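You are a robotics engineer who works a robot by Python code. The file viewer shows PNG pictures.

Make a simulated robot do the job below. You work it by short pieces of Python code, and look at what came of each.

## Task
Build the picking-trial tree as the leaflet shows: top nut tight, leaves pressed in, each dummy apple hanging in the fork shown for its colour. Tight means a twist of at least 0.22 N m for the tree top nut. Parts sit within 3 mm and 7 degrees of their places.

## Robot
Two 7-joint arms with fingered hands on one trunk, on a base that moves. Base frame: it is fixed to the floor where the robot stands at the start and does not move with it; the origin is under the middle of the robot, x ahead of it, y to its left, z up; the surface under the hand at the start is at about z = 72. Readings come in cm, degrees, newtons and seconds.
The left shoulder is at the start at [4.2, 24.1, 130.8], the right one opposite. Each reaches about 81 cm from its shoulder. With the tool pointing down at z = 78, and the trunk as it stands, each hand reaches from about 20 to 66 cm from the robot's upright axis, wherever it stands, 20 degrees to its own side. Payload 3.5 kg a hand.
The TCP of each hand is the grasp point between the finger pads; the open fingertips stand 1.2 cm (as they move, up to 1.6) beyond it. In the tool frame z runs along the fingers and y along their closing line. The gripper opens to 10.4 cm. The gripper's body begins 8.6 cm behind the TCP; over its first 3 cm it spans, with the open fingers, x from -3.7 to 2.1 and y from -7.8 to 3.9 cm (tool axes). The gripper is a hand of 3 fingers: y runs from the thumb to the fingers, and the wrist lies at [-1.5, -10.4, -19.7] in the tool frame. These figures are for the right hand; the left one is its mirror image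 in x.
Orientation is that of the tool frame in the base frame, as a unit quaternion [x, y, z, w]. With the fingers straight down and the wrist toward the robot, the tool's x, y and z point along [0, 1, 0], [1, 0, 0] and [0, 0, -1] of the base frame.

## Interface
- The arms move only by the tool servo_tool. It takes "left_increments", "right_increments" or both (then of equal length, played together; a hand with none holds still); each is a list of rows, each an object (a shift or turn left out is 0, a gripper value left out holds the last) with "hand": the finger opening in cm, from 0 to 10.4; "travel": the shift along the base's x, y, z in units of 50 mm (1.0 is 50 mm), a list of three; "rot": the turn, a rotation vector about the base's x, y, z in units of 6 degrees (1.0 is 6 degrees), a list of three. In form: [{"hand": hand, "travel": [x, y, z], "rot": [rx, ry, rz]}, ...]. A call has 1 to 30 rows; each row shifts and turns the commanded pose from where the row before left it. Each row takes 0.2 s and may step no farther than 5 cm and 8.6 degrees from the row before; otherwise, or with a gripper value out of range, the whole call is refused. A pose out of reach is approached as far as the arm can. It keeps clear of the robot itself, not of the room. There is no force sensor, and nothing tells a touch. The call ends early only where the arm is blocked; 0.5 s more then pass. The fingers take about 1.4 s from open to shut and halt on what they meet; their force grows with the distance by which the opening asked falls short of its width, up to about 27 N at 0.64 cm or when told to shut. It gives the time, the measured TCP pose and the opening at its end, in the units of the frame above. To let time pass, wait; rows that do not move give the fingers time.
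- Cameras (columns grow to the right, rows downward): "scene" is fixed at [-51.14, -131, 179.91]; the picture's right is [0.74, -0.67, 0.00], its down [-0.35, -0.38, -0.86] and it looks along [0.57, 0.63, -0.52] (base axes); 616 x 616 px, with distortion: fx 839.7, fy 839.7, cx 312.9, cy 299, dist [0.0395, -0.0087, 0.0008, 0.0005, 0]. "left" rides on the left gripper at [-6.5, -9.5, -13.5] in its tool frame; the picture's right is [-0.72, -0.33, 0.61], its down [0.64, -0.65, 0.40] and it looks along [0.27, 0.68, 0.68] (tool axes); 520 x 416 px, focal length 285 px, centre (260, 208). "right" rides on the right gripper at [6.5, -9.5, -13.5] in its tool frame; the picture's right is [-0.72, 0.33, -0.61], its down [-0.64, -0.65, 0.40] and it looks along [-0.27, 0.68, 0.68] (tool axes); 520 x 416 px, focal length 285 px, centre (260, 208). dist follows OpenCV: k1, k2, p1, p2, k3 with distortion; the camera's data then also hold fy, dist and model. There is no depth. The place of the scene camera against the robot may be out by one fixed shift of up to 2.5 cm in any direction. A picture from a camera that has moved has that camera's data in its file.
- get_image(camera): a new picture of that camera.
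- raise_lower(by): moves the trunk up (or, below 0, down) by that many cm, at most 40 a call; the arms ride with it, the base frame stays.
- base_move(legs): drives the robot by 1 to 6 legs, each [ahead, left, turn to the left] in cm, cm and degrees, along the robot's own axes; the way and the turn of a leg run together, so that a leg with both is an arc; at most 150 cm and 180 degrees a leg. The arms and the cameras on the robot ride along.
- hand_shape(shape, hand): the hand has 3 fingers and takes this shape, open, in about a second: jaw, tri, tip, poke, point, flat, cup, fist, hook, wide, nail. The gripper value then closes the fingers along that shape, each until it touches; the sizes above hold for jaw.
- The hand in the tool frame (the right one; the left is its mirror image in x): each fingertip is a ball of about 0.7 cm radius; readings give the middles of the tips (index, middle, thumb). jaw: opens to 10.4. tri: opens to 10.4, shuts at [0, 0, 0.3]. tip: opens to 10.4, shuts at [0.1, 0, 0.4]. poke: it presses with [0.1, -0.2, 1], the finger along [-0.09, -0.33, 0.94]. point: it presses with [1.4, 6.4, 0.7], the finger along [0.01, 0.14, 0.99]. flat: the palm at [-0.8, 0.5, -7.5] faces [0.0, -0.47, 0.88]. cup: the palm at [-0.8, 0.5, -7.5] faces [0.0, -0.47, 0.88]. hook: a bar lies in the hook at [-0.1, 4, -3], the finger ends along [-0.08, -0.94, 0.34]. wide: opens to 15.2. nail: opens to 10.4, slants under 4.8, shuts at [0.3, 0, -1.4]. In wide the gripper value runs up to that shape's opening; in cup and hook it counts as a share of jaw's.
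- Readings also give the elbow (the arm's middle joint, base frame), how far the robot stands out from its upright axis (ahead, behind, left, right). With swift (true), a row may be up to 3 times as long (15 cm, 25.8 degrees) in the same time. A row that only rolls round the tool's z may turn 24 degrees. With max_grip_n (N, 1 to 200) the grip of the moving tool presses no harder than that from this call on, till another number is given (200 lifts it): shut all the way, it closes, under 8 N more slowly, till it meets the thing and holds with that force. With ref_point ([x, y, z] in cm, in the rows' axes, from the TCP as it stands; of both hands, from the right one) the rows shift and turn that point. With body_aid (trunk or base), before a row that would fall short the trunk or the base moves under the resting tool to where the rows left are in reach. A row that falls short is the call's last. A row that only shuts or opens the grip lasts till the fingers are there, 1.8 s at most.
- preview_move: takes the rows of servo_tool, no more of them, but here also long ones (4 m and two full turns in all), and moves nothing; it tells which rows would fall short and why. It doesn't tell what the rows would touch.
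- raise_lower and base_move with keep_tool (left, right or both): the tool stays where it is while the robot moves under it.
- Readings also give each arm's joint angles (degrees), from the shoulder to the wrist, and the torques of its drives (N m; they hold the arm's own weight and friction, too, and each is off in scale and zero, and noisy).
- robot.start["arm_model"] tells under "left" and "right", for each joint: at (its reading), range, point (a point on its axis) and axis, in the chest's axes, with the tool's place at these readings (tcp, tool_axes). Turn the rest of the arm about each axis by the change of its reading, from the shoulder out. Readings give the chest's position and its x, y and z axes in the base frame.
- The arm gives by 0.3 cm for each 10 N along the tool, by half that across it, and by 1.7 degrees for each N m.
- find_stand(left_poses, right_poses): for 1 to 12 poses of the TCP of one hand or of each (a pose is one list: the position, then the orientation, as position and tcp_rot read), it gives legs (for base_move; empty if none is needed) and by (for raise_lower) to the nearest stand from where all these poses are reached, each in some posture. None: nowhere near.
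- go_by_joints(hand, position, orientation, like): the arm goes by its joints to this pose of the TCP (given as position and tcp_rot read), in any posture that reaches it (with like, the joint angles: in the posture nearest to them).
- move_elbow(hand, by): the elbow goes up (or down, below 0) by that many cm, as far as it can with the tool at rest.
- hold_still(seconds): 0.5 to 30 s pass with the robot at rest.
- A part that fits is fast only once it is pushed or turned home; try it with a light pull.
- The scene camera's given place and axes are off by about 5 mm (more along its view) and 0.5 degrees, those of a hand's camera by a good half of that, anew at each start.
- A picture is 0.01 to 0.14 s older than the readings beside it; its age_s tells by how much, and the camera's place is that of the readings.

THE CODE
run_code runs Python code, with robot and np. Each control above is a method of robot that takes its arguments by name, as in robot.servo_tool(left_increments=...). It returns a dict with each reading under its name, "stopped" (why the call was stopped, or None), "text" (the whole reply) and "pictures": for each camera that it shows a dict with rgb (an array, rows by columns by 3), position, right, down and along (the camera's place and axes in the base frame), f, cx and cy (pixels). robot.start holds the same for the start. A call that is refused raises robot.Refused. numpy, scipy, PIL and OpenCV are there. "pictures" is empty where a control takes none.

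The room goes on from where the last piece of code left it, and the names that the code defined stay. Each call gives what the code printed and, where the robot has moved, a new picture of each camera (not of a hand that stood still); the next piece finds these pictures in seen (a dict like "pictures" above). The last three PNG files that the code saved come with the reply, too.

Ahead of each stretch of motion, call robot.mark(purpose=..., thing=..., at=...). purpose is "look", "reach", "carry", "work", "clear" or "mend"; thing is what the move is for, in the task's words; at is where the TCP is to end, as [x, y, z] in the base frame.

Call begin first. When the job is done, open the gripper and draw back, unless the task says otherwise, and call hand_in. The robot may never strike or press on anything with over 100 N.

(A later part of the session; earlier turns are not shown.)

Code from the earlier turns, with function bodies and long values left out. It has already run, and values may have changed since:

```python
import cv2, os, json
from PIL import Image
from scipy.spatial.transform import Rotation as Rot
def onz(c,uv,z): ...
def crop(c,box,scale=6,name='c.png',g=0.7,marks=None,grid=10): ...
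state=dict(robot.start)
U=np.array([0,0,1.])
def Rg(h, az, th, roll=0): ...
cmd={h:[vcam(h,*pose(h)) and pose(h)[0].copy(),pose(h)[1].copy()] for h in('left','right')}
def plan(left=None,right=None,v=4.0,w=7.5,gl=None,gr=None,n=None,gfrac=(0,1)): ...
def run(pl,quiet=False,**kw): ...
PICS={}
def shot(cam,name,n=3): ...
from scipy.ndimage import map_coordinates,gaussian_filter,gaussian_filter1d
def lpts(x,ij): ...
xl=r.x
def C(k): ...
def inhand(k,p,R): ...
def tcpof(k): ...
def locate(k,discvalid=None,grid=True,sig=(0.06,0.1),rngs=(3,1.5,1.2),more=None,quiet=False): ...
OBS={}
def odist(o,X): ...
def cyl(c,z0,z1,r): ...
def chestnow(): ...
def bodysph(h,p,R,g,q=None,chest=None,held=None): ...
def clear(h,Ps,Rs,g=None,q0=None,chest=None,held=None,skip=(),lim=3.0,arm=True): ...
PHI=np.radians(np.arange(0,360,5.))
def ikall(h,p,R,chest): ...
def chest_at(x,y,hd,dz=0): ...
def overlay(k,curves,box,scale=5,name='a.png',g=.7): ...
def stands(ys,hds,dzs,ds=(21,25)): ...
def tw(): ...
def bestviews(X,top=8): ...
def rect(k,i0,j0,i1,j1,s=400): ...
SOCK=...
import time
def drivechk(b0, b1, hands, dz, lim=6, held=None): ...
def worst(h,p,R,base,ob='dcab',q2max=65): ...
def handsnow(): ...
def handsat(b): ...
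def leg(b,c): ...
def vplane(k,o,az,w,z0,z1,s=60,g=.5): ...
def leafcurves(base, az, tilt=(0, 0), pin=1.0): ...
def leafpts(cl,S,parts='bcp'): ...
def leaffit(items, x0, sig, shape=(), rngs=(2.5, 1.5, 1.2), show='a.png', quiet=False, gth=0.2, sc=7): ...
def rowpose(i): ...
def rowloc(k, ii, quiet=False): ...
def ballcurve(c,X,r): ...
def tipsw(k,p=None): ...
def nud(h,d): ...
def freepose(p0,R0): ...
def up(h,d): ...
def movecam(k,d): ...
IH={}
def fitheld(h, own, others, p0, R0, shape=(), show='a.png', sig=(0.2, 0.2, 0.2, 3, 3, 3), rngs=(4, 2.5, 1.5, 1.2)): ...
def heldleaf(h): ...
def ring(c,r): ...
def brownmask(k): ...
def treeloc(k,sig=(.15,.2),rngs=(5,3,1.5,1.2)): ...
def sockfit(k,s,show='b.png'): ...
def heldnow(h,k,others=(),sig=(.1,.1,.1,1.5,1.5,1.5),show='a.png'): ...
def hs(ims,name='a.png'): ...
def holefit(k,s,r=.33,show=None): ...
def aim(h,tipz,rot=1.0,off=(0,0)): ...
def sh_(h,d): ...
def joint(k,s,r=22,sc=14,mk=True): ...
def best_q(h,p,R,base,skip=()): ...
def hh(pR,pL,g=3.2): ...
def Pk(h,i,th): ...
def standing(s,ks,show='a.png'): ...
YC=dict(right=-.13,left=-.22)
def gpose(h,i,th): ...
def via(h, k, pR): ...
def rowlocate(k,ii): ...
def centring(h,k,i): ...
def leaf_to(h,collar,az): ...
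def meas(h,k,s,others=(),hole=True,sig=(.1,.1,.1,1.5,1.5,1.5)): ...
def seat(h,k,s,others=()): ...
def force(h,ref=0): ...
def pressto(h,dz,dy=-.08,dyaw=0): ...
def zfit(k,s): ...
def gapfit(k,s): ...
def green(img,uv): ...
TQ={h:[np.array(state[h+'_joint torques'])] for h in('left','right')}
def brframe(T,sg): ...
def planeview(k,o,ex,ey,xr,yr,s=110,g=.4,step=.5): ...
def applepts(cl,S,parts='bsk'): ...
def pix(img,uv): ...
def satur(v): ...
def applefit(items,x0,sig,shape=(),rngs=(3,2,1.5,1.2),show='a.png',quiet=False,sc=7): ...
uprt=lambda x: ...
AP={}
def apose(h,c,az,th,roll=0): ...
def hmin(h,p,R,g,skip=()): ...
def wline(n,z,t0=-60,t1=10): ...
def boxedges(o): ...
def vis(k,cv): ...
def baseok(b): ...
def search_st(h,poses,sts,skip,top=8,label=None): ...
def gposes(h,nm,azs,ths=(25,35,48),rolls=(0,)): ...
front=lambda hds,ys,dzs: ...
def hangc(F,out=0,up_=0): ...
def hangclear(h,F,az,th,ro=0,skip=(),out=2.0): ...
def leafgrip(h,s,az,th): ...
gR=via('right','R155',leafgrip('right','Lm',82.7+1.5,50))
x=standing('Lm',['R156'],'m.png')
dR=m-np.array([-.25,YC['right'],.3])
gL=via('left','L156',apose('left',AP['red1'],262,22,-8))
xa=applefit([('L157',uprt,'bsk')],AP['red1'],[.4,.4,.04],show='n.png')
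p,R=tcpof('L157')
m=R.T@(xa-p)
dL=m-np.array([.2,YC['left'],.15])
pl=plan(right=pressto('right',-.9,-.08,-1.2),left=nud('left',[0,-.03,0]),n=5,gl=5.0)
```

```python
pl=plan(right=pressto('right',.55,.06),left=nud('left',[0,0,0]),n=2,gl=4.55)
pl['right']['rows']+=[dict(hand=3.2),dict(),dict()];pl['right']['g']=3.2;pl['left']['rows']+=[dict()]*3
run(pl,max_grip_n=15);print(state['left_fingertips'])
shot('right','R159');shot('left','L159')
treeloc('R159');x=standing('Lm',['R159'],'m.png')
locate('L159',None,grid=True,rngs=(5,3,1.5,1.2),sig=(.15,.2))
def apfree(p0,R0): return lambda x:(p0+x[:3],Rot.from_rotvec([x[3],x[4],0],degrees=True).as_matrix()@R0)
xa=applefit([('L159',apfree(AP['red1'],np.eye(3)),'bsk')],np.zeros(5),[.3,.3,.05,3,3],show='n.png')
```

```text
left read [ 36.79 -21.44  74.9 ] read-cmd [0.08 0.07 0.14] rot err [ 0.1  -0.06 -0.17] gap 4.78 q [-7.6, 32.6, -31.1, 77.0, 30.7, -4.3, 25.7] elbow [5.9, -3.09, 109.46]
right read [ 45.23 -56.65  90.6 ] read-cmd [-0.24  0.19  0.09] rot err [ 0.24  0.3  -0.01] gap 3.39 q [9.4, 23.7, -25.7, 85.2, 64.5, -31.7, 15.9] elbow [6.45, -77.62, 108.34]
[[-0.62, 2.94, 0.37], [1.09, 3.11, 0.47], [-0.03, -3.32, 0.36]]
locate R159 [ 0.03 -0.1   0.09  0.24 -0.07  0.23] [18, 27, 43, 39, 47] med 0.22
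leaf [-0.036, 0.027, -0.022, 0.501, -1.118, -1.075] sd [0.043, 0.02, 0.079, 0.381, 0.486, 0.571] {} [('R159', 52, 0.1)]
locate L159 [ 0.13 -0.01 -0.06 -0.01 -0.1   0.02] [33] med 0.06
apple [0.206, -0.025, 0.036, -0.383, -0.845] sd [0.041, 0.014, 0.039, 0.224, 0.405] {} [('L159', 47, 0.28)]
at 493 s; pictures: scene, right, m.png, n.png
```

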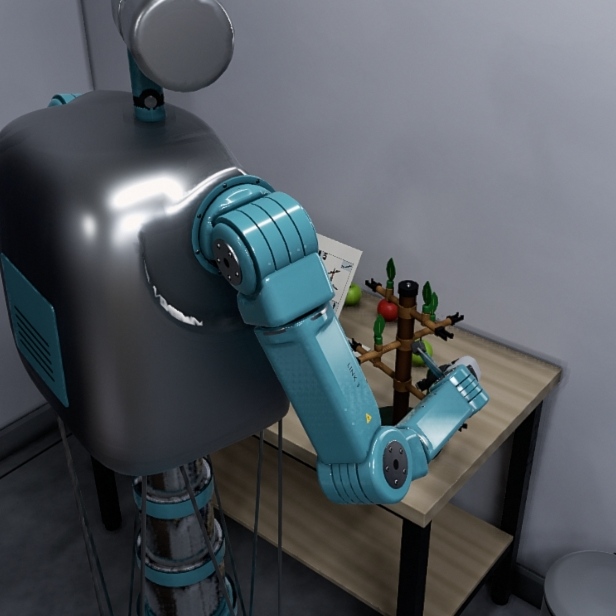

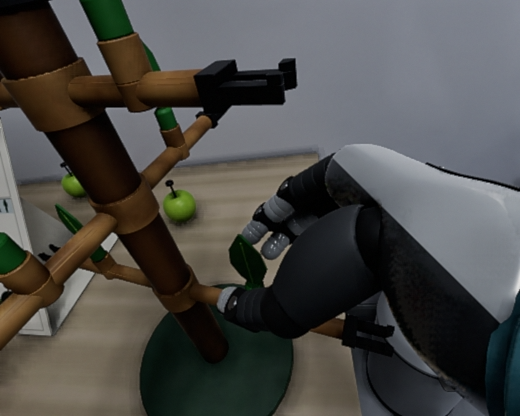

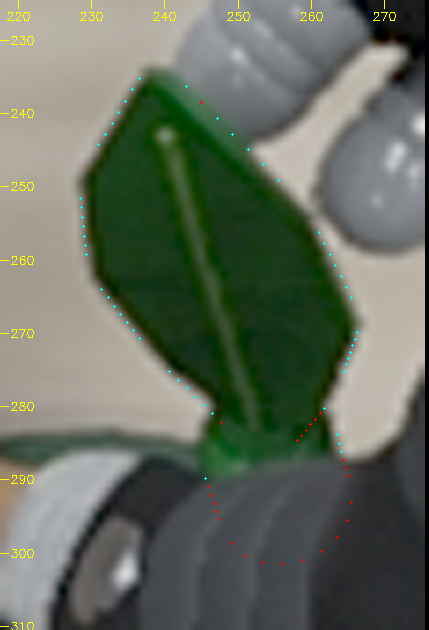

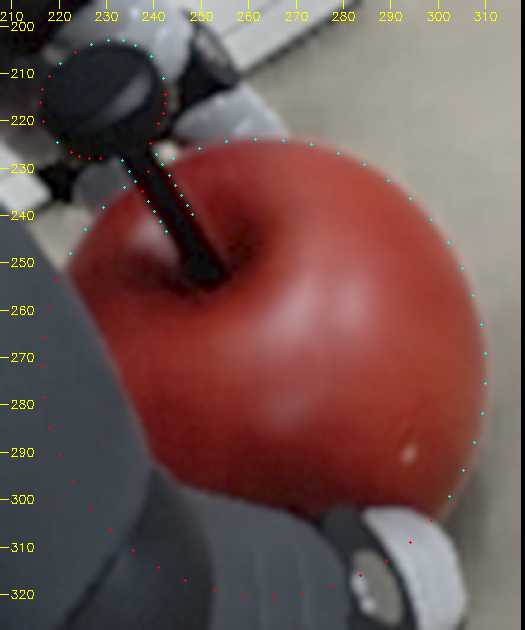

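```python
pf=apfree(AP['red1'],np.eye(3));IH['left']=inhand('L159',*pf(xa));print(IH['left'])
for k in('red1','red1_s'): OBS.pop(k)
sk=('green1','green1_s')
sts=[b for b in stands((-50,-56,-62),(25,40,55,70),(5,-3,-10),(23,))]+[(x,y,hd,dz) for x,y in((12,-68),(14,-76),(18,-82)) for hd in(25,40,55,70) for dz in(5,-3,-10)]
sts=[b for b in sts if baseok(b)]
res=[]
for th in(28,42,55):
    P=gposes('right','green1',(105,120,135,150,165),(th,))
    Hh=[((az,th),*apose('right',hangc('LR',1,.5),az,th),3) for az in(75,95,115,130)]
    r1={tuple(r[1]):r for r in search_st('right',P,sts,sk,0)};r2={tuple(r[1]):r for r in search_st('right',Hh,sts,sk,0)}
    res+=[(min(r1[b][0],r2[b][0]),b,r1[b][2:],r2[b][2:]) for b in r1]
res.sort(key=lambda r:-r[0])
for r in res[:16]: print(r)
```

```text
(array([ 0.26, -0.09,  0.13]), array([[ 0.12,  0.92, -0.37],
       [ 0.99, -0.09,  0.12],
       [ 0.07, -0.38, -0.92]]))
(np.float64(25.5), (9.9, -56.0, 55.0, -10.0), ((120, 55, 0), [14, 52, -36, 71, -15, 15, 131], [55, -74, 101]), ((115, 55), [0, 85, -106, 114, 80, 79, 32], [57, -83, 115]))
(np.float64(24.9), (9.9, -56.0, 40.0, -10.0), ((120, 55, 0), [35, 34, -46, 56, 129, -23, -24], [51, -73, 99]), ((130, 55), [-36, 8, 41, 114, 95, -78, -25], [20, -87, 98]))
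(np.float64(23.2), (9.9, -56.0, 70.0, -3.0), ((165, 28, 0), [52, 56, -120, 41, 33, 45, 87], [61, -56, 114]), ((130, 28), [-2, 77, -115, 113, 101, 81, 5], [60, -71, 118]))
(np.float64(23.2), (14, -76, 70, -3), ((120, 55, 0), [30, 29, -39, 30, 0, 20, 111], [55, -71, 104]), ((115, 55), [17, 60, -112, 113, 111, 84, 16], [63, -86, 111]))
(np.float64(22.8), (9.9, -56.0, 55.0, -10.0), ((135, 42, 0), [45, 61, -80, 70, 1, 17, 120], [60, -70, 108]), ((130, 42), [-15, 94, -85, 121, 79, 62, 20], [58, -82, 120]))
(np.float64(22.5), (9.0, -50.0, 70.0, -3.0), ((165, 28, 0), [46, 62, -118, 43, 35, 49, 82], [61, -53, 115]), ((115, 28), [133, 109, 108, 106, 99, 83, 14], [56, -72, 119]))
(np.float64(22.4), (9.0, -50.0, 40.0, -10.0), ((120, 55, 0), [47, 48, -81, 60, 15, 23, 113], [54, -70, 104]), ((115, 55), [-25, 92, -66, 111, 68, 61, 44], [49, -87, 119]))
(np.float64(20.3), (14, -76, 70, -3), ((135, 42, 0), [43, 34, -70, 26, -3, 23, 122], [58, -68, 107]), ((130, 42), [29, 68, -119, 121, 116, 69, 0], [65, -85, 115]))
(np.float64(19.2), (9.9, -56.0, 40.0, -10.0), ((135, 42, 0), [60, 38, -91, 52, -18, 24, 137], [57, -70, 105]), ((130, 42), [-44, 11, 37, 125, 87, -65, -23], [19, -90, 101]))
(np.float64(18.7), (9.9, -56.0, 25.0, -10.0), ((105, 55, 0), [41, 15, -49, 49, 98, -13, 1], [45, -72, 97]), ((130, 55), [-27, 29, 15, 112, 96, -64, -18], [21, -94, 98]))
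(np.float64(18.4), (14, -76, 40, -10), ((105, 55, 0), [50, -2, -42, 25, 117, -2, -22], [50, -74, 100]), ((130, 55), [-28, 22, -5, 125, 63, -39, 10], [31, -107, 96]))
(np.float64(18.2), (9.9, -56.0, 70.0, -10.0), ((150, 28, 0), [63, 79, -114, 80, 40, 19, 79], [64, -62, 115]), ((130, 28), [135, 94, 104, 124, 92, 83, 2], [62, -71, 117]))
(np.float64(18.1), (9.0, -50.0, 55.0, -3.0), ((150, 28, 0), [62, 49, -128, 48, 39, 33, 87], [59, -58, 115]), ((130, 28), [-5, 87, -100, 111, 90, 61, 7], [55, -78, 123]))
(np.float64(18.1), (9.9, -56.0, 70.0, -3.0), ((135, 42, 0), [26, 62, -82, 54, 45, 32, 87], [60, -62, 112]), ((115, 42), [-31, 70, -83, 104, 94, 85, 24], [57, -76, 117]))
(np.float64(18.1), (9.0, -50.0, 25.0, -10.0), ((105, 55, 0), [40, 25, -53, 57, 113, -13, -7], [45, -72, 98]), ((115, 55), [-35, 20, 30, 112, 99, -63, -20], [15, -87, 99]))
(np.float64(18.1), (18, -82, 70, -3), ((105, 55, 0), [28, 15, -20, 37, 79, 8, 17], [54, -75, 102]), ((130, 55), [23, 60, -109, 114, 110, 67, 8], [67, -89, 111]))
at 493 s; pictures: none, as the robot has not moved
```

```python
def pairsearch(h,nm,F,paz,haz,ths,sts,rolls=(0,)):
    sk=(nm,nm+'_s');out={}
    for th in ths:
      for ro in rolls:
        P=gposes(h,nm,paz,(th,),(ro,))
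        Hh=[((az,th,ro),*apose(h,hangc(F,1,.5),az,th,ro),hc) for az in haz for hc in [hangclear(h,F,az,th,ro,sk)[0]] if hc>=1.2]
        Hh=[(a,b,c,3) for a,b,c,d in Hh];P=[(a,b,c,3) for a,b,c,d in P]
        if not P or not Hh: continue
        r1={tuple(r[1]):r for r in search_st(h,P,sts,sk,0)};r2={tuple(r[1]):r for r in search_st(h,Hh,sts,sk,0)}
        for b in r1:
            s=min(r1[b][0],r2[b][0])
            if s>out.get(b,(-99,))[0]: out[b]=(float(s),r1[b][2:],r2[b][2:])
    return out
sts=[b for b in stands((-34,-40,-46,-52,-58),(60,72,84),(-3,-7),(23,)) if baseok(b)]
t0=time.time()
o1=pairsearch('right','green1','LR',(135,150,165,180),(95,110,125),(20,28,40),sts)
o2=pairsearch('right','red2','MF',(105,120,135,150,165),(145,160,175,190),(15,22,30),sts)
o3=pairsearch('right','green2','TL',(105,120,135,150,165),(205,220,235),(15,22,30),stands((-16,-22,-28,-34,-40),(60,72,84,96),(-3,-7),(23,)))
for b in sorted(o1,key=lambda b:-min(o1[b][0],o2.get(b,(-99,))[0]))[:6]: print(b,'\n   ',o1[b],'\n   ',o2.get(b))
for b in sorted(o3,key=lambda b:-o3[b][0])[:6]: print(b,o3[b])
print(time.time()-t0)
```

```text
(7.5, -40.0, 72.0, -3.0) 
    (27.3, ((165, 20, 0), [31, 74, -109, 54, 44, 47, 63], [60, -48, 117]), ((125, 20, 0), [120, 115, 114, 88, 91, 84, 18], [53, -63, 120])) 
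    (24.5, ((135, 15, 0), [54, 62, -117, 49, 59, 15, 76], [60, -40, 116]), ((160, 15, 0), [115, 68, 117, 103, 88, 83, 19], [62, -43, 130]))
(9.3, -52.0, 84.0, -3.0) 
    (27.2, ((165, 20, 0), [27, 77, -106, 61, 57, 42, 58], [63, -50, 119]), ((125, 20, 0), [126, 118, 109, 104, 101, 88, 7], [57, -66, 118])) 
    (24.2, ((105, 30, 0), [52, 63, -122, 56, -34, -23, -146], [60, -42, 116]), ((160, 30, 0), [123, 75, 115, 101, 82, 83, 35], [64, -47, 129]))
(8.4, -46.0, 84.0, -3.0) 
    (23.5, ((165, 20, 0), [24, 76, -116, 58, 66, 53, 54], [62, -44, 118]), ((125, 20, 0), [124, 123, 106, 91, 98, 91, 16], [55, -62, 118])) 
    (27.3, ((135, 15, 0), [45, 69, -113, 51, 78, 17, 64], [61, -39, 117]), ((190, 15, 0), [112, 73, 116, 97, 75, 84, 7], [63, -40, 129]))
(8.4, -46.0, 72.0, -3.0) 
    (27.5, ((165, 20, 0), [45, 72, -120, 58, 45, 40, 64], [61, -51, 118]), ((125, 20, 0), [129, 109, 107, 102, 97, 83, 9], [56, -67, 120])) 
    (22.4, ((120, 15, 0), [56, 57, -111, 53, -3, -8, 147], [60, -43, 115]), ((160, 15, 0), [126, 62, 117, 112, 90, 73, 17], [63, -47, 133]))
(8.4, -46.0, 84.0, -7.0) 
    (21.7, ((165, 20, 0), [-12, 86, -70, 69, 57, 47, 53], [63, -46, 119]), ((125, 20, 0), [110, 123, 120, 96, 91, 89, 15], [55, -63, 118])) 
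    (22.3, ((135, 15, 0), [54, 79, -116, 65, 87, 13, 51], [62, -40, 117]), ((190, 15, 0), [131, 70, 97, 101, 70, 85, 7], [63, -39, 128]))
(6.7, -34.0, 72.0, -3.0) 
    (21.3, ((165, 20, 0), [29, 71, -125, 45, 58, 61, 58], [59, -42, 116]), ((110, 20, 0), [115, 124, 119, 77, 94, 85, 33], [48, -60, 120])) 
    (28.1, ((135, 15, 0), [42, 68, -105, 51, 54, 19, 75], [59, -38, 116]), ((160, 15, 0), [123, 78, 107, 92, 82, 85, 22], [61, -42, 129]))
(4.1, -16.0, 72.0, -7.0) (16.9, ((150, 15, 0), [51, 74, -126, 46, 48, 41, 77], [58, -20, 115]), ((235, 15, 0), [101, 56, 103, 108, -126, -85, 135], [59, -12, 124]))
(4.1, -16.0, 84.0, -7.0) (16.9, ((150, 15, 0), [23, 77, -121, 43, 74, 55, 70], [57, -14, 114]), ((235, 15, 0), [107, 78, 95, 100, -128, -85, 134], [59, -12, 124]))
(5.0, -22.0, 72.0, -7.0) (16.9, ((150, 15, 0), [58, 72, -124, 50, 40, 33, 82], [59, -25, 115]), ((220, 15, 0), [111, 52, 100, 115, 56, 87, -31], [59, -17, 127]))
(5.0, -22.0, 84.0, -7.0) (16.9, ((150, 15, 0), [36, 79, -120, 50, 65, 44, 70], [59, -19, 116]), ((235, 15, 0), [108, 67, 98, 111, -127, -83, 135], [59, -13, 125]))
(5.8, -28.0, 72.0, -7.0) (16.9, ((150, 15, 0), [64, 67, -126, 49, 36, 27, 88], [59, -27, 115]), ((220, 15, 0), [100, 39, 105, 124, -116, -95, 147], [57, -15, 124]))
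(5.8, -28.0, 84.0, -7.0) (16.9, ((150, 15, 0), [49, 78, -125, 53, 60, 35, 73], [60, -23, 116]), ((220, 15, 0), [112, 62, 97, 118, 58, 88, -33], [59, -16, 127]))
23.289138078689575
at 493 s; pictures: none, as the robot has not moved
```

```python
import inspect
shot('scene','S160');shot('left','L160');shot('right','R160')
hs([PICS['L160']['rgb'],PICS['R160']['rgb']],'a.png')
Image.fromarray(cv2.resize(PICS['S160']['rgb'],None,fx=1.6,fy=1.6,interpolation=cv2.INTER_CUBIC)).save('b.png')
print(state)
```

```text
{'stopped': None, 'text': "t: 493.3\nleft_position: [36.79, -21.44, 74.9]\nleft_tcp_rot: [0.731, 0.651, -0.098, 0.176]\nleft_finger_gap: 4.78\nleft_shape: jaw\nleft_fingertips: [[-0.62, 2.94, 0.37], [1.09, 3.11, 0.47], [-0.03, -3.32, 0.36]]\nleft_joint angles: [-7.6, 32.6, -31.1, 77.0, 30.7, -4.3, 25.7]\nleft_joint torques: [3.57, 3.95, 2.35, 3.95, 0.06, 0.83, 0.07]\nleft_elbow: [5.9, -3.09, 109.46]\nright_position: [45.23, -56.65, 90.6]\nright_tcp_rot: [0.679, 0.599, 0.316, -0.283]\nright_finger_gap: 3.39\nright_shape: jaw\nright_fingertips: [[0.69, 2.25, 0.39], [-1.2, 2.4, 0.41], [-0.05, -2.32, 0.25]]\nright_joint angles: [9.4, 23.7, -25.7, 85.2, 64.5, -31.7, 15.9]\nright_joint torques: [6.74, 2.42, 2.08, 3.28, 0.23, 0.43, 0.01]\nright_elbow: [6.45, -77.62, 108.34]\nleft joints allow a turn about the tool's z of: [90.0, -30.0]\nright joints allow a turn about the tool's z of: [150.0, 0.0]\ntrunk travel left (down, up): [-45.5, 29.9]\nrobot x, y, heading: [0.76, -41.86, -6.0]\nstands out: [52.1, 24.0, 46.4, 42.3]\nchest position: [1.95, -41.9, 135.83]\nchest axes: [[0.994, -0.1027, -0.0372], [0.1028, 0.9947, 0.0], [0.037, -0.0038, 0.9993]]", 't': 493.3, 'left_position': [36.79, -21.44, 74.9], 'left_tcp_rot': [0.731, 0.651, -0.098, 0.176], 'left_finger_gap': 4.78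, 'left_shape': 'jaw', 'left_fingertips': [[-0.62, 2.94, 0.37], [1.09, 3.11, 0.47], [-0.03, -3.32, 0.36]], 'left_joint angles': [-7.6, 32.6, -31.1, 77.0, 30.7, -4.3, 25.7], 'left_joint torques': [3.57, 3.95, 2.35, 3.95, 0.06, 0.83, 0.07], 'left_elbow': [5.9, -3.09, 109.46], 'right_position': [45.23, -56.65, 90.6], 'right_tcp_rot': [0.679, 0.599, 0.316, -0.283], 'right_finger_gap': 3.39, 'right_shape': 'jaw', 'right_fingertips': [[0.69, 2.25, 0.39], [-1.2, 2.4, 0.41], [-0.05, -2.32, 0.25]], 'right_joint angles': [9.4, 23.7, -25.7, 85.2, 64.5, -31.7, 15.9], 'right_joint torques': [6.74, 2.42, 2.08, 3.28, 0.23, 0.43, 0.01], 'right_elbow': [6.45, -77.62, 108.34], 'trunk travel left (down, up)': [-45.5, 29.9], 'robot x, y, heading': [0.76, -41.86, -6.0], 'stands out': [52.1, 24.0, 46.4, 42.3], 'chest position': [1.95, -41.9, 135.83], 'chest axes': [[0.994, -0.1027, -0.0372], [0.1028, 0.9947, 0.0], [0.037, -0.0038, 0.9993]], 'pictures': {'scene': {'position': array([ -51.14, -131.  ,  179.91]), 'right': array([ 0.74, -0.67,  0.  ]), 'down': array([-0.35, -0.38, -0.86]), 'along': array([ 0.57,  0.63, -0.52]), 'f': 839.7, 'cx': 312.9, 'cy': 299.0, 'fy': 839.7, 'dist': array([ 0.04, -0.01,  0.  ,  0.  ,  0.  ]), 'model': 'radial', 'age_s': 0.05, 'rgb': array([[[103, 105, 112],
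        [100, 102, 109],
        [ 98, 100, 107],
        ...,
        [169, 173, 183],
        [168, 172, 183],
        [168, 173, 183]],

       [[ 99, 102, 108],
        [ 95,  98, 104],
        [ 94,  97, 104],
        ...,
        [170, 173, 183],
        [168, 172, 182],
        [168, 173, 182]],

       [[ 96,  99, 104],
        [ 96,  99, 105],
        [ 97, 100, 106],
        ...,
        [169, 172, 182],
        [169, 173, 182],
        [169, 173, 182]],

       ...,

       [[ 34,  74,  86],
        [ 34,  74,  86],
        [ 35,  75,  87],
        ...,
        [101, 107, 118],
        [100, 106, 116],
        [100, 106, 116]],

       [[ 35,  74,  87],
        [ 35,  74,  87],
        [ 36,  74,  87],
        ...,
        [102, 108, 118],
        [100, 105, 115],
        [101, 106, 116]],

       [[ 36,  74,  88],
        [ 36,  75,  88],
        [ 34,  74,  86],
        ...,
        [102, 107, 117],
        [102, 107, 117],
        [101, 107, 116]]], shape=(616, 616, 3), dtype=uint8)}, 'right': {'position': array([ 26.84, -21.82, 113.71]), 'right': array([ 0.33, -0.72,  0.61]), 'down': array([-0.65, -0.64, -0.4 ]), 'along': array([ 0.68, -0.27, -0.68]), 'f': 285.3, 'cx': 260.0, 'cy': 208.0, 'age_s': 0.05, 'rgb': array([[[103, 111, 114],
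        [ 95, 104, 108],
        [ 92, 101, 106],
        ...,
        [153, 158, 168],
        [154, 158, 168],
        [155, 159, 169]],

       [[100, 108, 112],
        [ 94, 103, 107],
        [ 92, 102, 106],
        ...,
        [154, 158, 168],
        [154, 158, 168],
        [155, 158, 169]],

       [[ 97, 105, 109],
        [ 97, 105, 110],
        [ 96, 104, 109],
        ...,
        [153, 157, 166],
        [153, 158, 167],
        [154, 158, 168]],

       ...,

       [[ 73,  78,  85],
        [ 72,  77,  84],
        [ 73,  77,  84],
        ...,
        [  3,  13,  18],
        [  3,  13,  18],
        [  3,  13,  19]],

       [[ 72,  77,  84],
        [ 71,  76,  84],
        [ 73,  77,  85],
        ...,
        [  4,  14,  18],
        [  2,  13,  16],
        [  2,  12,  16]],

       [[ 70,  75,  82],
        [ 70,  74,  82],
        [ 71,  76,  83],
        ...,
        [  3,  13,  16],
        [  3,  13,  16],
        [  2,  11,  15]]], shape=(416, 520, 3), dtype=uint8)}, 'left': {'position': array([ 31.22,  -3.17, 117.85]), 'right': array([-0.33, -0.72, -0.61]), 'down': array([-0.65,  0.64, -0.4 ]), 'along': array([ 0.68,  0.27, -0.68]), 'f': 285.3, 'cx': 260.0, 'cy': 208.0, 'age_s': 0.024, 'rgb': array([[[118, 129, 146],
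        [119, 130, 146],
        [118, 130, 145],
        ...,
        [134, 127, 112],
        [134, 127, 113],
        [132, 126, 112]],

       [[116, 127, 143],
        [118, 129, 145],
        [119, 130, 146],
        ...,
        [135, 128, 113],
        [135, 129, 114],
        [135, 129, 114]],

       [[118, 128, 144],
        [118, 128, 144],
        [118, 127, 144],
        ...,
        [135, 129, 113],
        [136, 130, 115],
        [136, 132, 115]],

       ...,

       [[ 24,  29,  35],
        [ 27,  31,  38],
        [ 29,  33,  39],
        ...,
        [114, 109,  96],
        [116, 111,  99],
        [115, 111,  98]],

       [[ 28,  33,  40],
        [ 32,  37,  44],
        [ 34,  39,  46],
        ...,
        [113, 109,  96],
        [114, 109,  97],
        [115, 110,  98]],

       [[ 33,  39,  46],
        [ 32,  38,  45],
        [ 36,  42,  49],
        ...,
        [112, 108,  96],
        [117, 112, 100],
        [116, 111,  99]]], shape=(416, 520, 3), dtype=uint8)}}, 'arm_model': {'left': {'at': [29.17, -1.48, -42.08, 122.05, -9.45, -114.32, 37.44], 'range': [[-66.0, 170.0], [-23.0, 147.0], [-147.0, 147.0], [2.0, 144.0], [-164.0, 164.0], [-115.0, 115.0], [-172.0, 172.0]], 'point': [[2.0, 17.35, 0.0], [2.0, 24.05, 0.0], [6.41, 23.82, -7.9], [18.53, 21.35, -25.24], [23.22, 15.33, -19.82], [28.59, 4.84, -5.01], [32.16, 4.84, -9.19]], 'axis': [[0.0, -1.0, 0.0], [0.8732, 0.0, 0.4874], [-0.4872, 0.0259, 0.8729], [-0.5945, -0.742, -0.3098], [-0.2837, 0.5541, -0.7827], [-0.4629, -0.7939, -0.3943], [-0.6484, 0.0, 0.7613]], 'slides': [False, False, False, False, False, False, False], 'tcp': [40.19, 3.33, -24.07], 'tool_axes': [[0.0, 1.0, 0.0001], [0.9982, 0.0, 0.0597], [0.0597, 0.0001, -0.9982]]}, 'right': {'at': [-1.63, 31.36, 0.88, 140.56, 23.42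, -93.89, 23.2], 'range': [[-66.0, 170.0], [-23.0, 147.0], [-147.0, 147.0], [2.0, 144.0], [-164.0, 164.0], [-115.0, 115.0], [-172.0, 172.0]], 'point': [[2.0, -17.35, 0.0], [2.0, -24.05, 0.0], [1.78, -28.76, -7.72], [4.14, -39.78, -25.8], [12.14, -37.26, -21.65], [24.52, -29.81, -9.42], [28.08, -29.81, -13.61]], 'axis': [[0.0, -1.0, 0.0], [-0.9996, 0.0, 0.0285], [-0.0243, -0.5204, -0.8536], [-0.0005, -0.8539, 0.5205], [0.6539, 0.3935, 0.6461], [0.3003, -0.9189, 0.2557], [0.6484, 0.0, -0.7613]], 'slides': [False, False, False, False, False, False, False], 'tcp': [36.12, -28.3, -28.49], 'tool_axes': [[-0.0005, 1.0, -0.0004], [0.9982, 0.0005, 0.0597], [0.0597, -0.0004, -0.9982]]}}, "left joints allow a turn about the tool's z of": [90.0, -30.0], "right joints allow a turn about the tool's z of": [150.0, 0.0], 'cut short': 'leg 1'}
at 493 s; pictures: a.png, b.png
```

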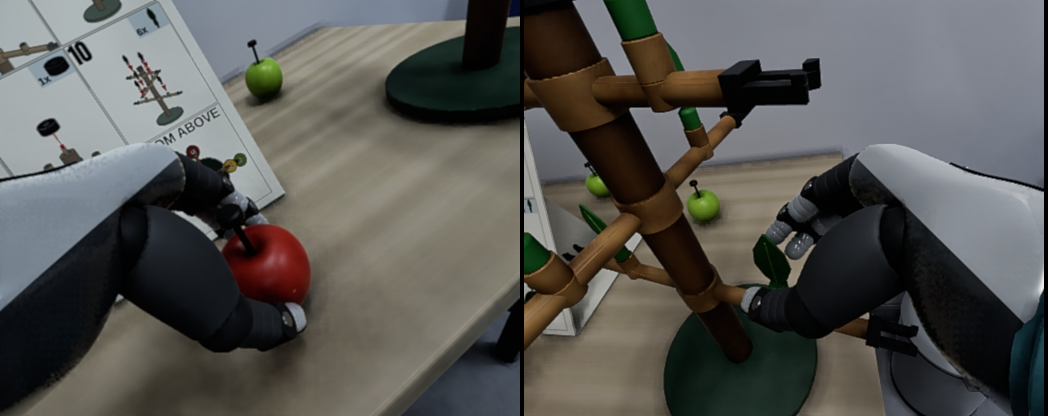

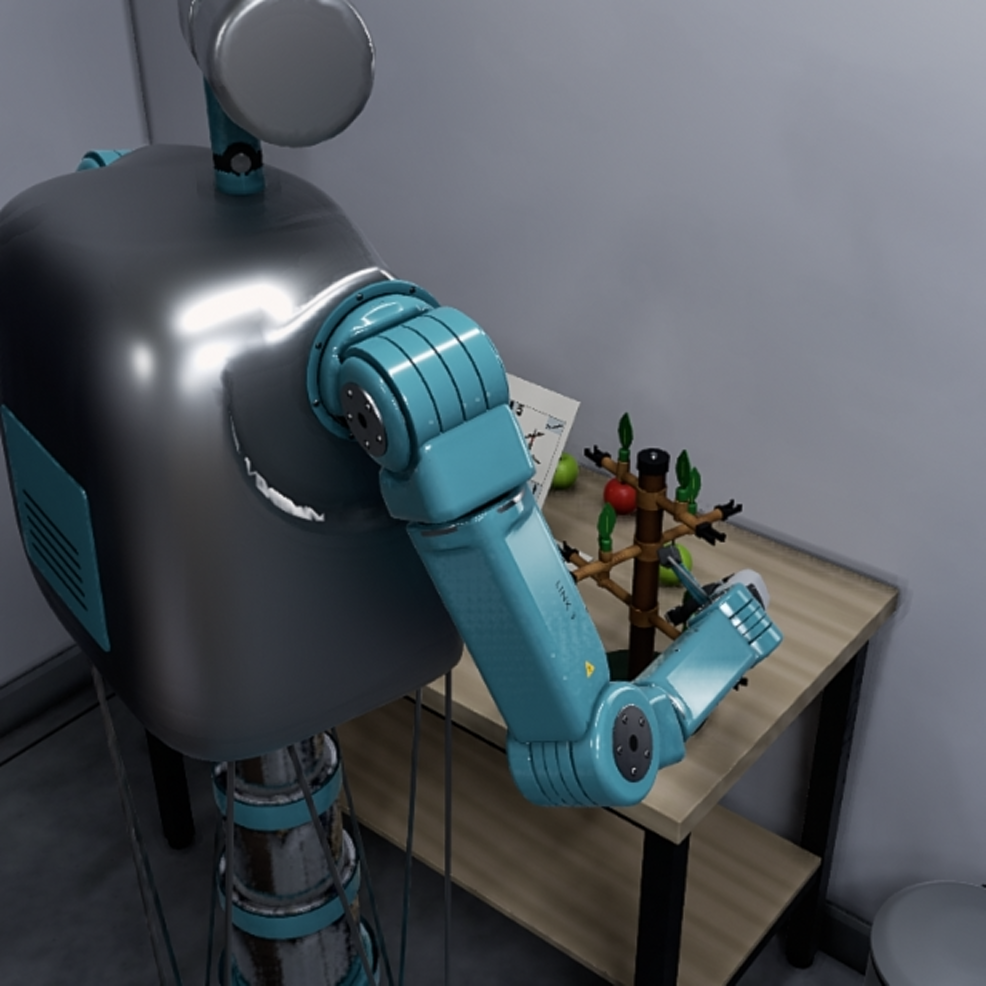

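```python
hs([crop(PICS['S160'],(500,500,616,616),5,None,g=.6),crop(PICS['R160'],(330,270,520,416),4,None,g=.5)],'a.png')
for z in (20,25,30,35,40):
    print(z,onz(C('S160'),(543,588),z).round(1),onz(C('S160'),(603,551),z).round(1),onz(C('R160'),(366,360),z).round(1),onz(C('R160'),(420,404),z).round(1))
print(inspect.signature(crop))
```

```text
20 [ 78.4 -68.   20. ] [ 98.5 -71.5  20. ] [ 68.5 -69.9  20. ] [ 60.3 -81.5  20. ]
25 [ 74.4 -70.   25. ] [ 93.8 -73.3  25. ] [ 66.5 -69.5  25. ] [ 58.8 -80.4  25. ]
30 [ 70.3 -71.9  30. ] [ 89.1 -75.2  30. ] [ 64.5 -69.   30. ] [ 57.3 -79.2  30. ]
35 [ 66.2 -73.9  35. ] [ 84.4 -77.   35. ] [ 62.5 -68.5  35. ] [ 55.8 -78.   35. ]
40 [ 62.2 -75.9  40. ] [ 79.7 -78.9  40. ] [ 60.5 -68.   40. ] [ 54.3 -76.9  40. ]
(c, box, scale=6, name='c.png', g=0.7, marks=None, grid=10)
at 493 s; pictures: a.png
```

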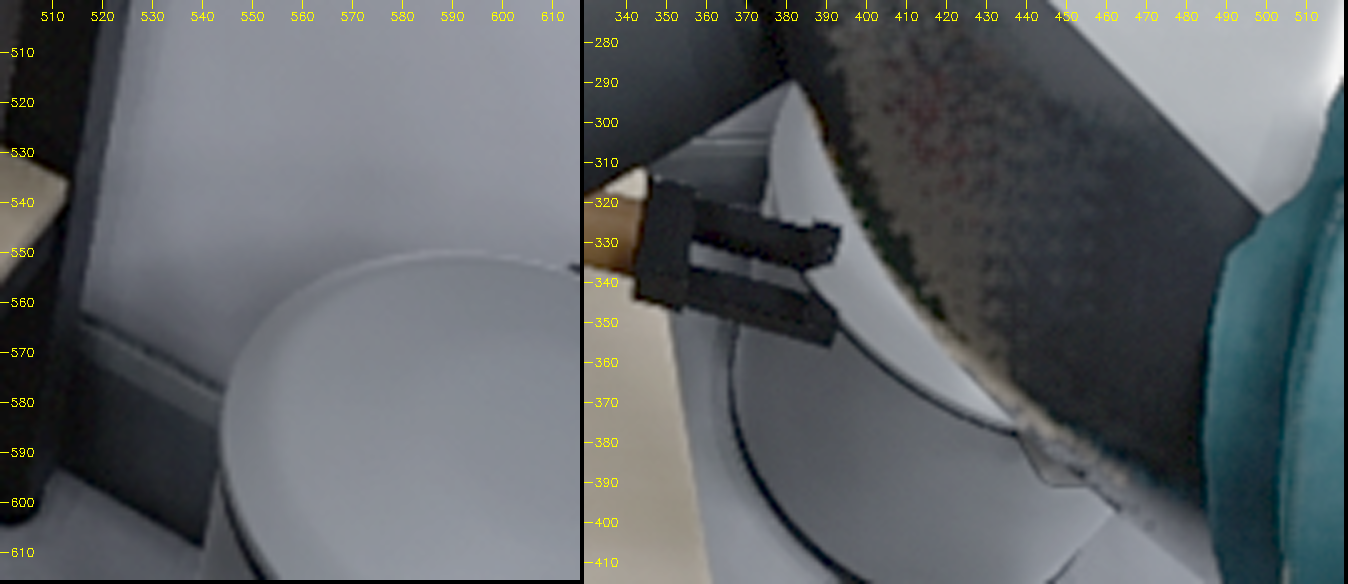

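```python
import time
OBS['bin']=('cyl',np.array([75.,-82.]),0,32,15.)
def hungobs(F):
    c=hangc(F);return {F+'_a':('cap',c,c,2.85),F+'_k':('cap',c+U*2,c+U*4.9,0.65)}
GX=np.arange(-30,100,1.5);GY=np.arange(-130,75,1.5);GZ=np.arange(70,152,1.5)
GP=np.stack(np.meshgrid(GX,GY,GZ,indexing='ij'),-1).reshape(-1,3)
def mkgrid(extra={},skip=()):
    O=dict(OBS);O.update(extra);d=np.full(len(GP),99.)
    for k,o in O.items():
        if k not in skip: d=np.minimum(d,odist(o,GP))
    return d.reshape(len(GX),len(GY),len(GZ))
t0=time.time();GR=mkgrid(hungobs('LL'));print(time.time()-t0,len(PHI))
def gd(X): return map_coordinates(GR,((X.reshape(-1,3)-[GX[0],GY[0],GZ[0]])/1.5).T,order=1,mode='nearest').reshape(X.shape[:-1])
def fscore(h,p,R,b,ch=None,full=False):
    o=ikall(h,p,R,ch or chest_at(*b))
    if o is None: return (-99,None,None,None) if full else -99
    q,mg,E,S,W=o;t=np.linspace(0,1,6)[None,:,None];X=np.concatenate([S+t[:,2:]*(E[:,None]-S),E[:,None]+t*(W-E[:,None])],1);r=np.r_[[5.5]*3,6.2,6.2,[4.6]*5]
    d=(gd(X)-r)[:,:-1].min(1);db=((odist(cyl(b[:2],b[3]+97,b[3]+135,17.6),X.reshape(-1,3)).reshape(len(E),-1)-r)[:,1:]+3).min(1)
    s=np.minimum(np.minimum(mg,30),np.minimum(d,db)*5)-0.3*np.maximum(E[:,2]-S[2],0);s[(q[:,5]>60)|(q[:,2]>60)]-=60;i=s.argmax()
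    return (round(float(s[i]),1),q[i].round().astype(int).tolist(),E[i].round().astype(int).tolist(),round(float(d[i]),1)) if full else s[i]
t0=time.time()
for i in range(50): fscore('right',*apose('right',AP['green1'],120,55),(9.9,-56,48,-10))
print((time.time()-t0)/50,fscore('right',*apose('right',AP['green1'],120,55),(9.9,-56,48,-10),full=True))
# hand clearance maps
def pickmap(h,nm,azs,ths,ro=0,g=7.0):
    print(h,nm,'roll',ro,'az',list(azs))
    for th in ths: print('  th',th,[hmin(h,*apose(h,AP[nm],az,th,ro),g,(nm,nm+'_s','table'))[0] for az in azs], 'table',round(float(min(odist(OBS['table'],bodysph(h,*apose(h,AP[nm],azs[0],th,ro),g)[0])-bodysph(h,*apose(h,AP[nm],azs[0],th,ro),g)[1])),1))
OBS.update(hungobs('LL'))
for ro in(0,15,-15): pickmap('right','green1',range(75,200,15),(15,25,35,45,55,65),ro)
print(Rg('right',90,0,15)[:,2],Rg('left',270,0,15)[:,2])
for k in hungobs('LL'): OBS.pop(k)
```

```text
3.403282642364502 72
0.005962491035461426 (30.0, [48, 52, -87, 66, 47, 19, 89], [58, -72, 105], 6.1)
right green1 roll 0 az [75, 90, 105, 120, 135, 150, 165, 180, 195]
  th 15 [3.6, 3.6, 1.4, 0.5, 1.9, 4.5, 6.0, 6.5, 6.1] table 1.3
  th 25 [3.4, 0.9, -0.8, 0.4, 3.5, 6.2, 6.8, 5.6, 2.9] table 1.2
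  th 35 [1.7, -0.1, -0.4, 2.2, 5.9, 6.7, 6.2, 2.8, 0.1] table 1.1
  th 45 [2.1, 1.4, 2.1, 5.0, 6.2, 8.0, 3.9, 0.3, -2.4] table 1.0
  th 55 [1.4, 4.3, 5.3, 5.6, 7.3, 6.6, 2.1, -1.7, -4.5] table 0.9
  th 65 [1.0, 4.8, 5.8, 6.8, 8.8, 5.4, 0.7, -3.2, -6.0] table 0.9
right green1 roll 15 az [75, 90, 105, 120, 135, 150, 165, 180, 195]
  th 15 [5.0, 4.2, 4.3, 5.5, 7.3, 7.6, 6.6, 5.8, 5.4] table 0.3
  th 25 [1.5, 1.2, 2.8, 5.4, 8.3, 7.5, 6.0, 4.0, 2.7] table 0.2
  th 35 [-0.8, -0.1, 2.9, 6.5, 8.3, 5.9, 3.0, 0.9, -0.4] table 0.2
  th 45 [0.1, 1.4, 4.8, 7.7, 7.7, 3.7, 0.5, -1.9, -3.2] table 0.2
  th 55 [3.1, 4.5, 6.2, 8.0, 6.3, 2.0, -1.6, -4.1, -5.4] table 0.3
  th 65 [5.7, 5.5, 6.9, 8.6, 5.3, 0.6, -3.2, -5.8, -7.1] table 0.4
right green1 roll -15 az [75, 90, 105, 120, 135, 150, 165, 180, 195]
  th 15 [1.1, 1.0, 1.8, -0.2, -0.5, 2.1, 5.6, 6.4, 6.4] table 0.6
  th 25 [-0.4, 1.2, 1.0, 0.1, 1.4, 4.8, 5.8, 7.2, 3.8] table 0.7
  th 35 [-1.5, 1.3, 1.8, 1.9, 4.1, 5.5, 6.8, 5.4, 1.4] table 0.9
  th 45 [-2.0, 0.8, 3.8, 4.4, 5.6, 6.3, 8.0, 3.3, -0.6] table 1.0
  th 55 [-1.4, 0.6, 5.4, 6.1, 6.1, 7.7, 6.5, 1.7, -2.3] table 1.2
  th 65 [-1.8, 0.8, 3.5, 6.6, 7.4, 8.9, 5.3, 0.4, -3.5] table 1.4
[-0.26  0.   -0.97] [-0.26  0.   -0.97]
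at 493 s; pictures: none, as the robot has not moved
```

```python
def okb(b): return baseok(b) and np.hypot(b[0]-75,b[1]+82)>=46
def wristof(h,p,R): return p+R@np.array([-1.5*(1 if h=='right' else -1),-10.4,-19.7])
def bestof(h,poses,b,ch):
    S=ch[0]+ch[1]@np.array([1.9,-24.1 if h=='right' else 24.1,0]);best=(-99,)
    for lab,p,R,W in poses:
        d=np.linalg.norm(W-S)
        if d>60 or d<24: continue
        r=fscore(h,p,R,b,ch,True)
        if r[0]>best[0]: best=(r[0],lab,*r[1:])
        if best[0]>=30: break
    return best
def pk(h,nm,azs,th,ro,lim=2.0):
    o=[]
    for az in azs:
        p,R=apose(h,AP[nm],az,th,ro);c=hmin(h,p,R,7.0,(nm,nm+'_s','table'))[0]
        if c>=lim: o.append(((az,c),p,R,wristof(h,p,R)))
    return o
def hg(h,F,azs,th,ro,lim=1.2):
    o=[]
    for az in azs:
        c=hangclear(h,F,az,th,ro)[0]
        if c>=lim: p,R=apose(h,hangc(F,1,.5),az,th,ro);o.append(((az,c),p,R,wristof(h,p,R)))
    return o
for th in (25,35,45,55):
    print(th,[ (az,hangclear('right','LR',az,th,0)) for az in (85,100,115,130,145)])
STS=[b for b in [(x,y,hd,dz) for (x,y) in [(9,-48),(10,-56),(11,-64),(13,-72),(17,-80),(23,-86),(30,-89),(5,-56),(6,-64),(8,-72),(12,-82)] for hd in (20,35,50,65,80) for dz in (0,-8,-15)] if okb(b)]
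print(len(STS));t0=time.time();RES=[]
for th,ro in ((45,0),(55,0),(50,-10)):
    P=pk('right','green1',(120,135,150,110),th,ro,3);H=hg('right','LR',(100,115,128),th,ro)
    for b in STS:
        ch=chest_at(*b);a=bestof('right',P,b,ch)
        if a[0]<5: continue
        c=bestof('right',H,b,ch);RES.append((min(a[0],c[0]),b,th,ro,a,c))
RES.sort(key=lambda r:-r[0]);print(time.time()-t0)
for r in RES[:25]: print(*r)
```

```text
25 [(85, (1.9, 't1')), (100, (1.7, 't1')), (115, (1.6, 't1')), (130, (1.5, 't1')), (145, (0.6, 't1'))]
35 [(85, (2.1, 't1')), (100, (2.0, 't1')), (115, (1.9, 't1')), (130, (1.8, 't1')), (145, (1.0, 't1'))]
45 [(85, (2.4, 't1')), (100, (2.2, 't1')), (115, (2.1, 't1')), (130, (2.0, 't1')), (145, (1.3, 't1'))]
55 [(85, (2.7, 't1')), (100, (2.6, 't1')), (115, (2.5, 't1')), (130, (2.1, 't1')), (145, (1.5, 't1'))]
120
5.813652038574219
27.5 (9, -48, 20, -15) 55 0 (27.5, (110, 5.4), [51, 31, -66, 67, 110, -15, 5], [47, -74, 96], 5.5) (29.9, (128, 2.1), [-29, 35, 28, 114, 105, -73, -17], [19, -89, 95], 16.9)
27.0 (5, -56, 50, -15) 55 0 (29.4, (110, 5.4), [15, 47, -21, 80, 90, -14, 22], [48, -75, 95], 5.9) (27.0, (128, 2.1), [28, 103, -113, 116, 56, 57, 53], [50, -86, 119], 15.7)
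26.5 (9, -48, 35, -15) 55 0 (26.5, (110, 5.4), [41, 54, -66, 83, -8, 2, 134], [52, -75, 99], 5.3) (28.9, (128, 2.1), [32, 104, -105, 114, 37, 50, 66], [45, -89, 119], 16.1)
26.5 (8, -72, 65, -8) 55 0 (30.0, (120, 5.6), [27, 31, -13, 43, 117, -25, -26], [51, -72, 99], 6.1) (26.5, (128, 2.1), [-7, 83, -79, 118, 88, 58, 28], [59, -90, 116], 19.0)
25.8 (9, -48, 35, -15) 50 -10 (26.6, (120, 5.6), [36, 53, -58, 85, 98, -2, 16], [51, -76, 98], 5.3) (25.8, (128, 2.0), [-38, 5, 56, 118, 104, -82, -29], [15, -79, 94], 16.0)
25.6 (5, -56, 35, -15) 55 0 (30.0, (120, 5.6), [51, 34, -57, 52, 130, -27, -18], [49, -72, 97], 6.0) (25.6, (128, 2.1), [-39, 30, 33, 118, 107, -61, -15], [21, -95, 97], 18.0)
25.2 (10, -56, 65, -8) 55 0 (29.7, (120, 5.6), [-4, 55, -24, 70, 12, 19, 107], [56, -71, 104], 5.9) (25.2, (128, 2.1), [5, 78, -122, 101, -102, -89, -145], [60, -74, 114], 9.0)
24.9 (10, -56, 35, -8) 55 0 (24.9, (120, 5.6), [53, 26, -87, 37, 8, 27, 121], [52, -69, 103], 5.0) (30.0, (128, 2.1), [-35, 15, 30, 110, 96, -69, -25], [20, -90, 100], 17.3)
24.4 (6, -64, 80, -8) 55 0 (26.4, (120, 5.6), [-13, 53, -9, 59, 9, 25, 114], [54, -69, 104], 5.3) (24.4, (128, 2.1), [-34, 75, -81, 100, -98, -91, -140], [58, -73, 114], 9.9)
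24.0 (9, -48, 20, -15) 50 -10 (26.6, (120, 5.6), [50, 31, -66, 69, 105, -12, 2], [47, -74, 96], 5.3) (24.0, (128, 2.0), [-37, 30, 31, 120, 105, -62, -23], [15, -89, 96], 17.9)
23.7 (6, -64, 50, -8) 55 0 (23.7, (110, 5.4), [32, 26, -26, 45, 116, -18, -21], [47, -71, 99], 4.7) (30.0, (128, 2.1), [25, 86, -102, 112, 72, 45, 42], [52, -93, 118], 19.4)
23.5 (10, -56, 35, -8) 50 -10 (23.5, (120, 5.6), [31, 22, -36, 54, 108, -15, -21], [46, -72, 98], 4.7) (28.9, (128, 2.0), [30, 84, -108, 115, 73, 45, 29], [47, -96, 117], 19.6)
22.9 (6, -64, 50, -8) 50 -10 (22.9, (120, 5.6), [31, 26, -25, 48, 115, -15, -28], [46, -72, 98], 4.6) (27.3, (128, 2.0), [11, 84, -92, 117, 86, 54, 22], [51, -94, 117], 19.2)
22.7 (10, -56, 50, -8) 55 0 (30.0, (120, 5.6), [30, 47, -58, 60, 3, 18, 117], [55, -72, 103], 6.0) (22.7, (128, 2.1), [-43, 1, 47, 108, 102, -75, -34], [20, -85, 102], 16.5)
22.2 (5, -56, 50, -8) 55 0 (22.2, (110, 5.4), [25, 40, -35, 55, -32, 16, 142], [48, -71, 100], 4.4) (29.3, (128, 2.1), [-37, 7, 49, 103, 101, -77, -30], [20, -85, 100], 16.4)
22.1 (17, -80, 80, 0) 55 0 (22.1, (110, 5.4), [19, 24, -16, 34, 26, 13, 75], [54, -72, 105], 4.4) (30.0, (128, 2.1), [-23, 56, -62, 105, 95, 60, 14], [63, -91, 113], 17.1)
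22.1 (5, -56, 20, -15) 50 -10 (22.8, (120, 5.6), [61, 12, -71, 38, 136, -17, -27], [45, -71, 97], 4.6) (22.1, (128, 2.0), [-22, 31, 16, 122, 90, -56, -8], [16, -95, 93], 18.7)
22.0 (9, -48, 35, -15) 45 0 (25.2, (135, 6.2), [80, 48, -118, 68, 14, 26, 118], [58, -68, 107], 5.0) (22.0, (128, 2.0), [-44, 15, 51, 122, 101, -78, -24], [17, -84, 97], 16.0)
21.8 (5, -56, 65, -8) 55 0 (21.8, (120, 5.6), [13, 59, -46, 55, 22, 30, 108], [53, -67, 106], 4.4) (30.0, (128, 2.1), [-13, 83, -97, 96, -106, -84, -135], [55, -75, 116], 10.9)
21.7 (5, -56, 50, -8) 50 -10 (21.7, (120, 5.6), [20, 36, -24, 57, 129, -16, -35], [46, -71, 99], 4.3) (23.8, (128, 2.0), [-42, 2, 48, 108, 104, -65, -37], [16, -85, 101], 17.5)
21.6 (9, -48, 50, -8) 55 0 (21.6, (110, 5.4), [7, 51, -33, 72, 5, 13, 111], [50, -71, 103], 4.3) (30.0, (115, 2.5), [1, 83, -110, 99, -106, -82, -137], [53, -79, 117], 11.0)
21.5 (9, -48, 35, -8) 55 0 (21.5, (110, 5.4), [36, 40, -61, 59, -9, 15, 126], [49, -71, 102], 4.3) (30.0, (115, 2.5), [0, 89, -84, 105, 61, 54, 51], [45, -89, 119], 18.6)
21.5 (5, -56, 65, -15) 55 0 (21.5, (110, 5.4), [-12, 72, -24, 87, 80, 18, 59], [55, -72, 105], 4.3) (25.0, (128, 2.1), [4, 93, -119, 107, -110, -90, -138], [57, -73, 115], 6.0)
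21.5 (8, -72, 50, -8) 50 -10 (21.5, (120, 5.6), [44, 15, -34, 29, -42, 13, 130], [48, -72, 101], 4.3) (21.9, (128, 2.0), [-44, 21, 9, 122, 83, -20, -11], [26, -105, 103], 20.7)
21.2 (9, -48, 35, -8) 50 -10 (21.2, (120, 5.6), [30, 37, -48, 61, -31, 14, 131], [47, -71, 100], 4.2) (30.0, (128, 2.0), [8, 89, -92, 105, 59, 55, 43], [45, -89, 119], 18.7)
at 493 s; pictures: none, as the robot has not moved
```

```python
def chestcurves(ch,xf_=15,xb=-13,yw=17.5,zs=(-34,-20,0),p=4):
    o=[]
    for z in zs:
        t=np.linspace(0,2*np.pi,80);c,s=np.cos(t),np.sin(t);r=(abs(c)**p+abs(s)**p)**(-1/p)
        P=np.c_[(xf_+xb)/2+(xf_-xb)/2*r*c,yw*r*s,np.full(80,z)];o.append(ch[0]+P@ch[1].T)
    return o
ch=chestnow();print(ch)
ch0=(np.array(robot.start['chest position']),np.array(robot.start['chest axes']).T)
a=overlay('S160',chestcurves(ch),(0,0,450,616),1.6,None,.6)
b=overlay('S0',chestcurves(ch0),(0,0,450,616),1.6,None,.6)
hs([a,b],'a.png')
```

```text
(array([  1.95, -41.9 , 135.83]), array([[ 0.99,  0.1 ,  0.04],
       [-0.1 ,  0.99, -0.  ],
       [-0.04,  0.  ,  1.  ]]))
at 493 s; pictures: a.png
```

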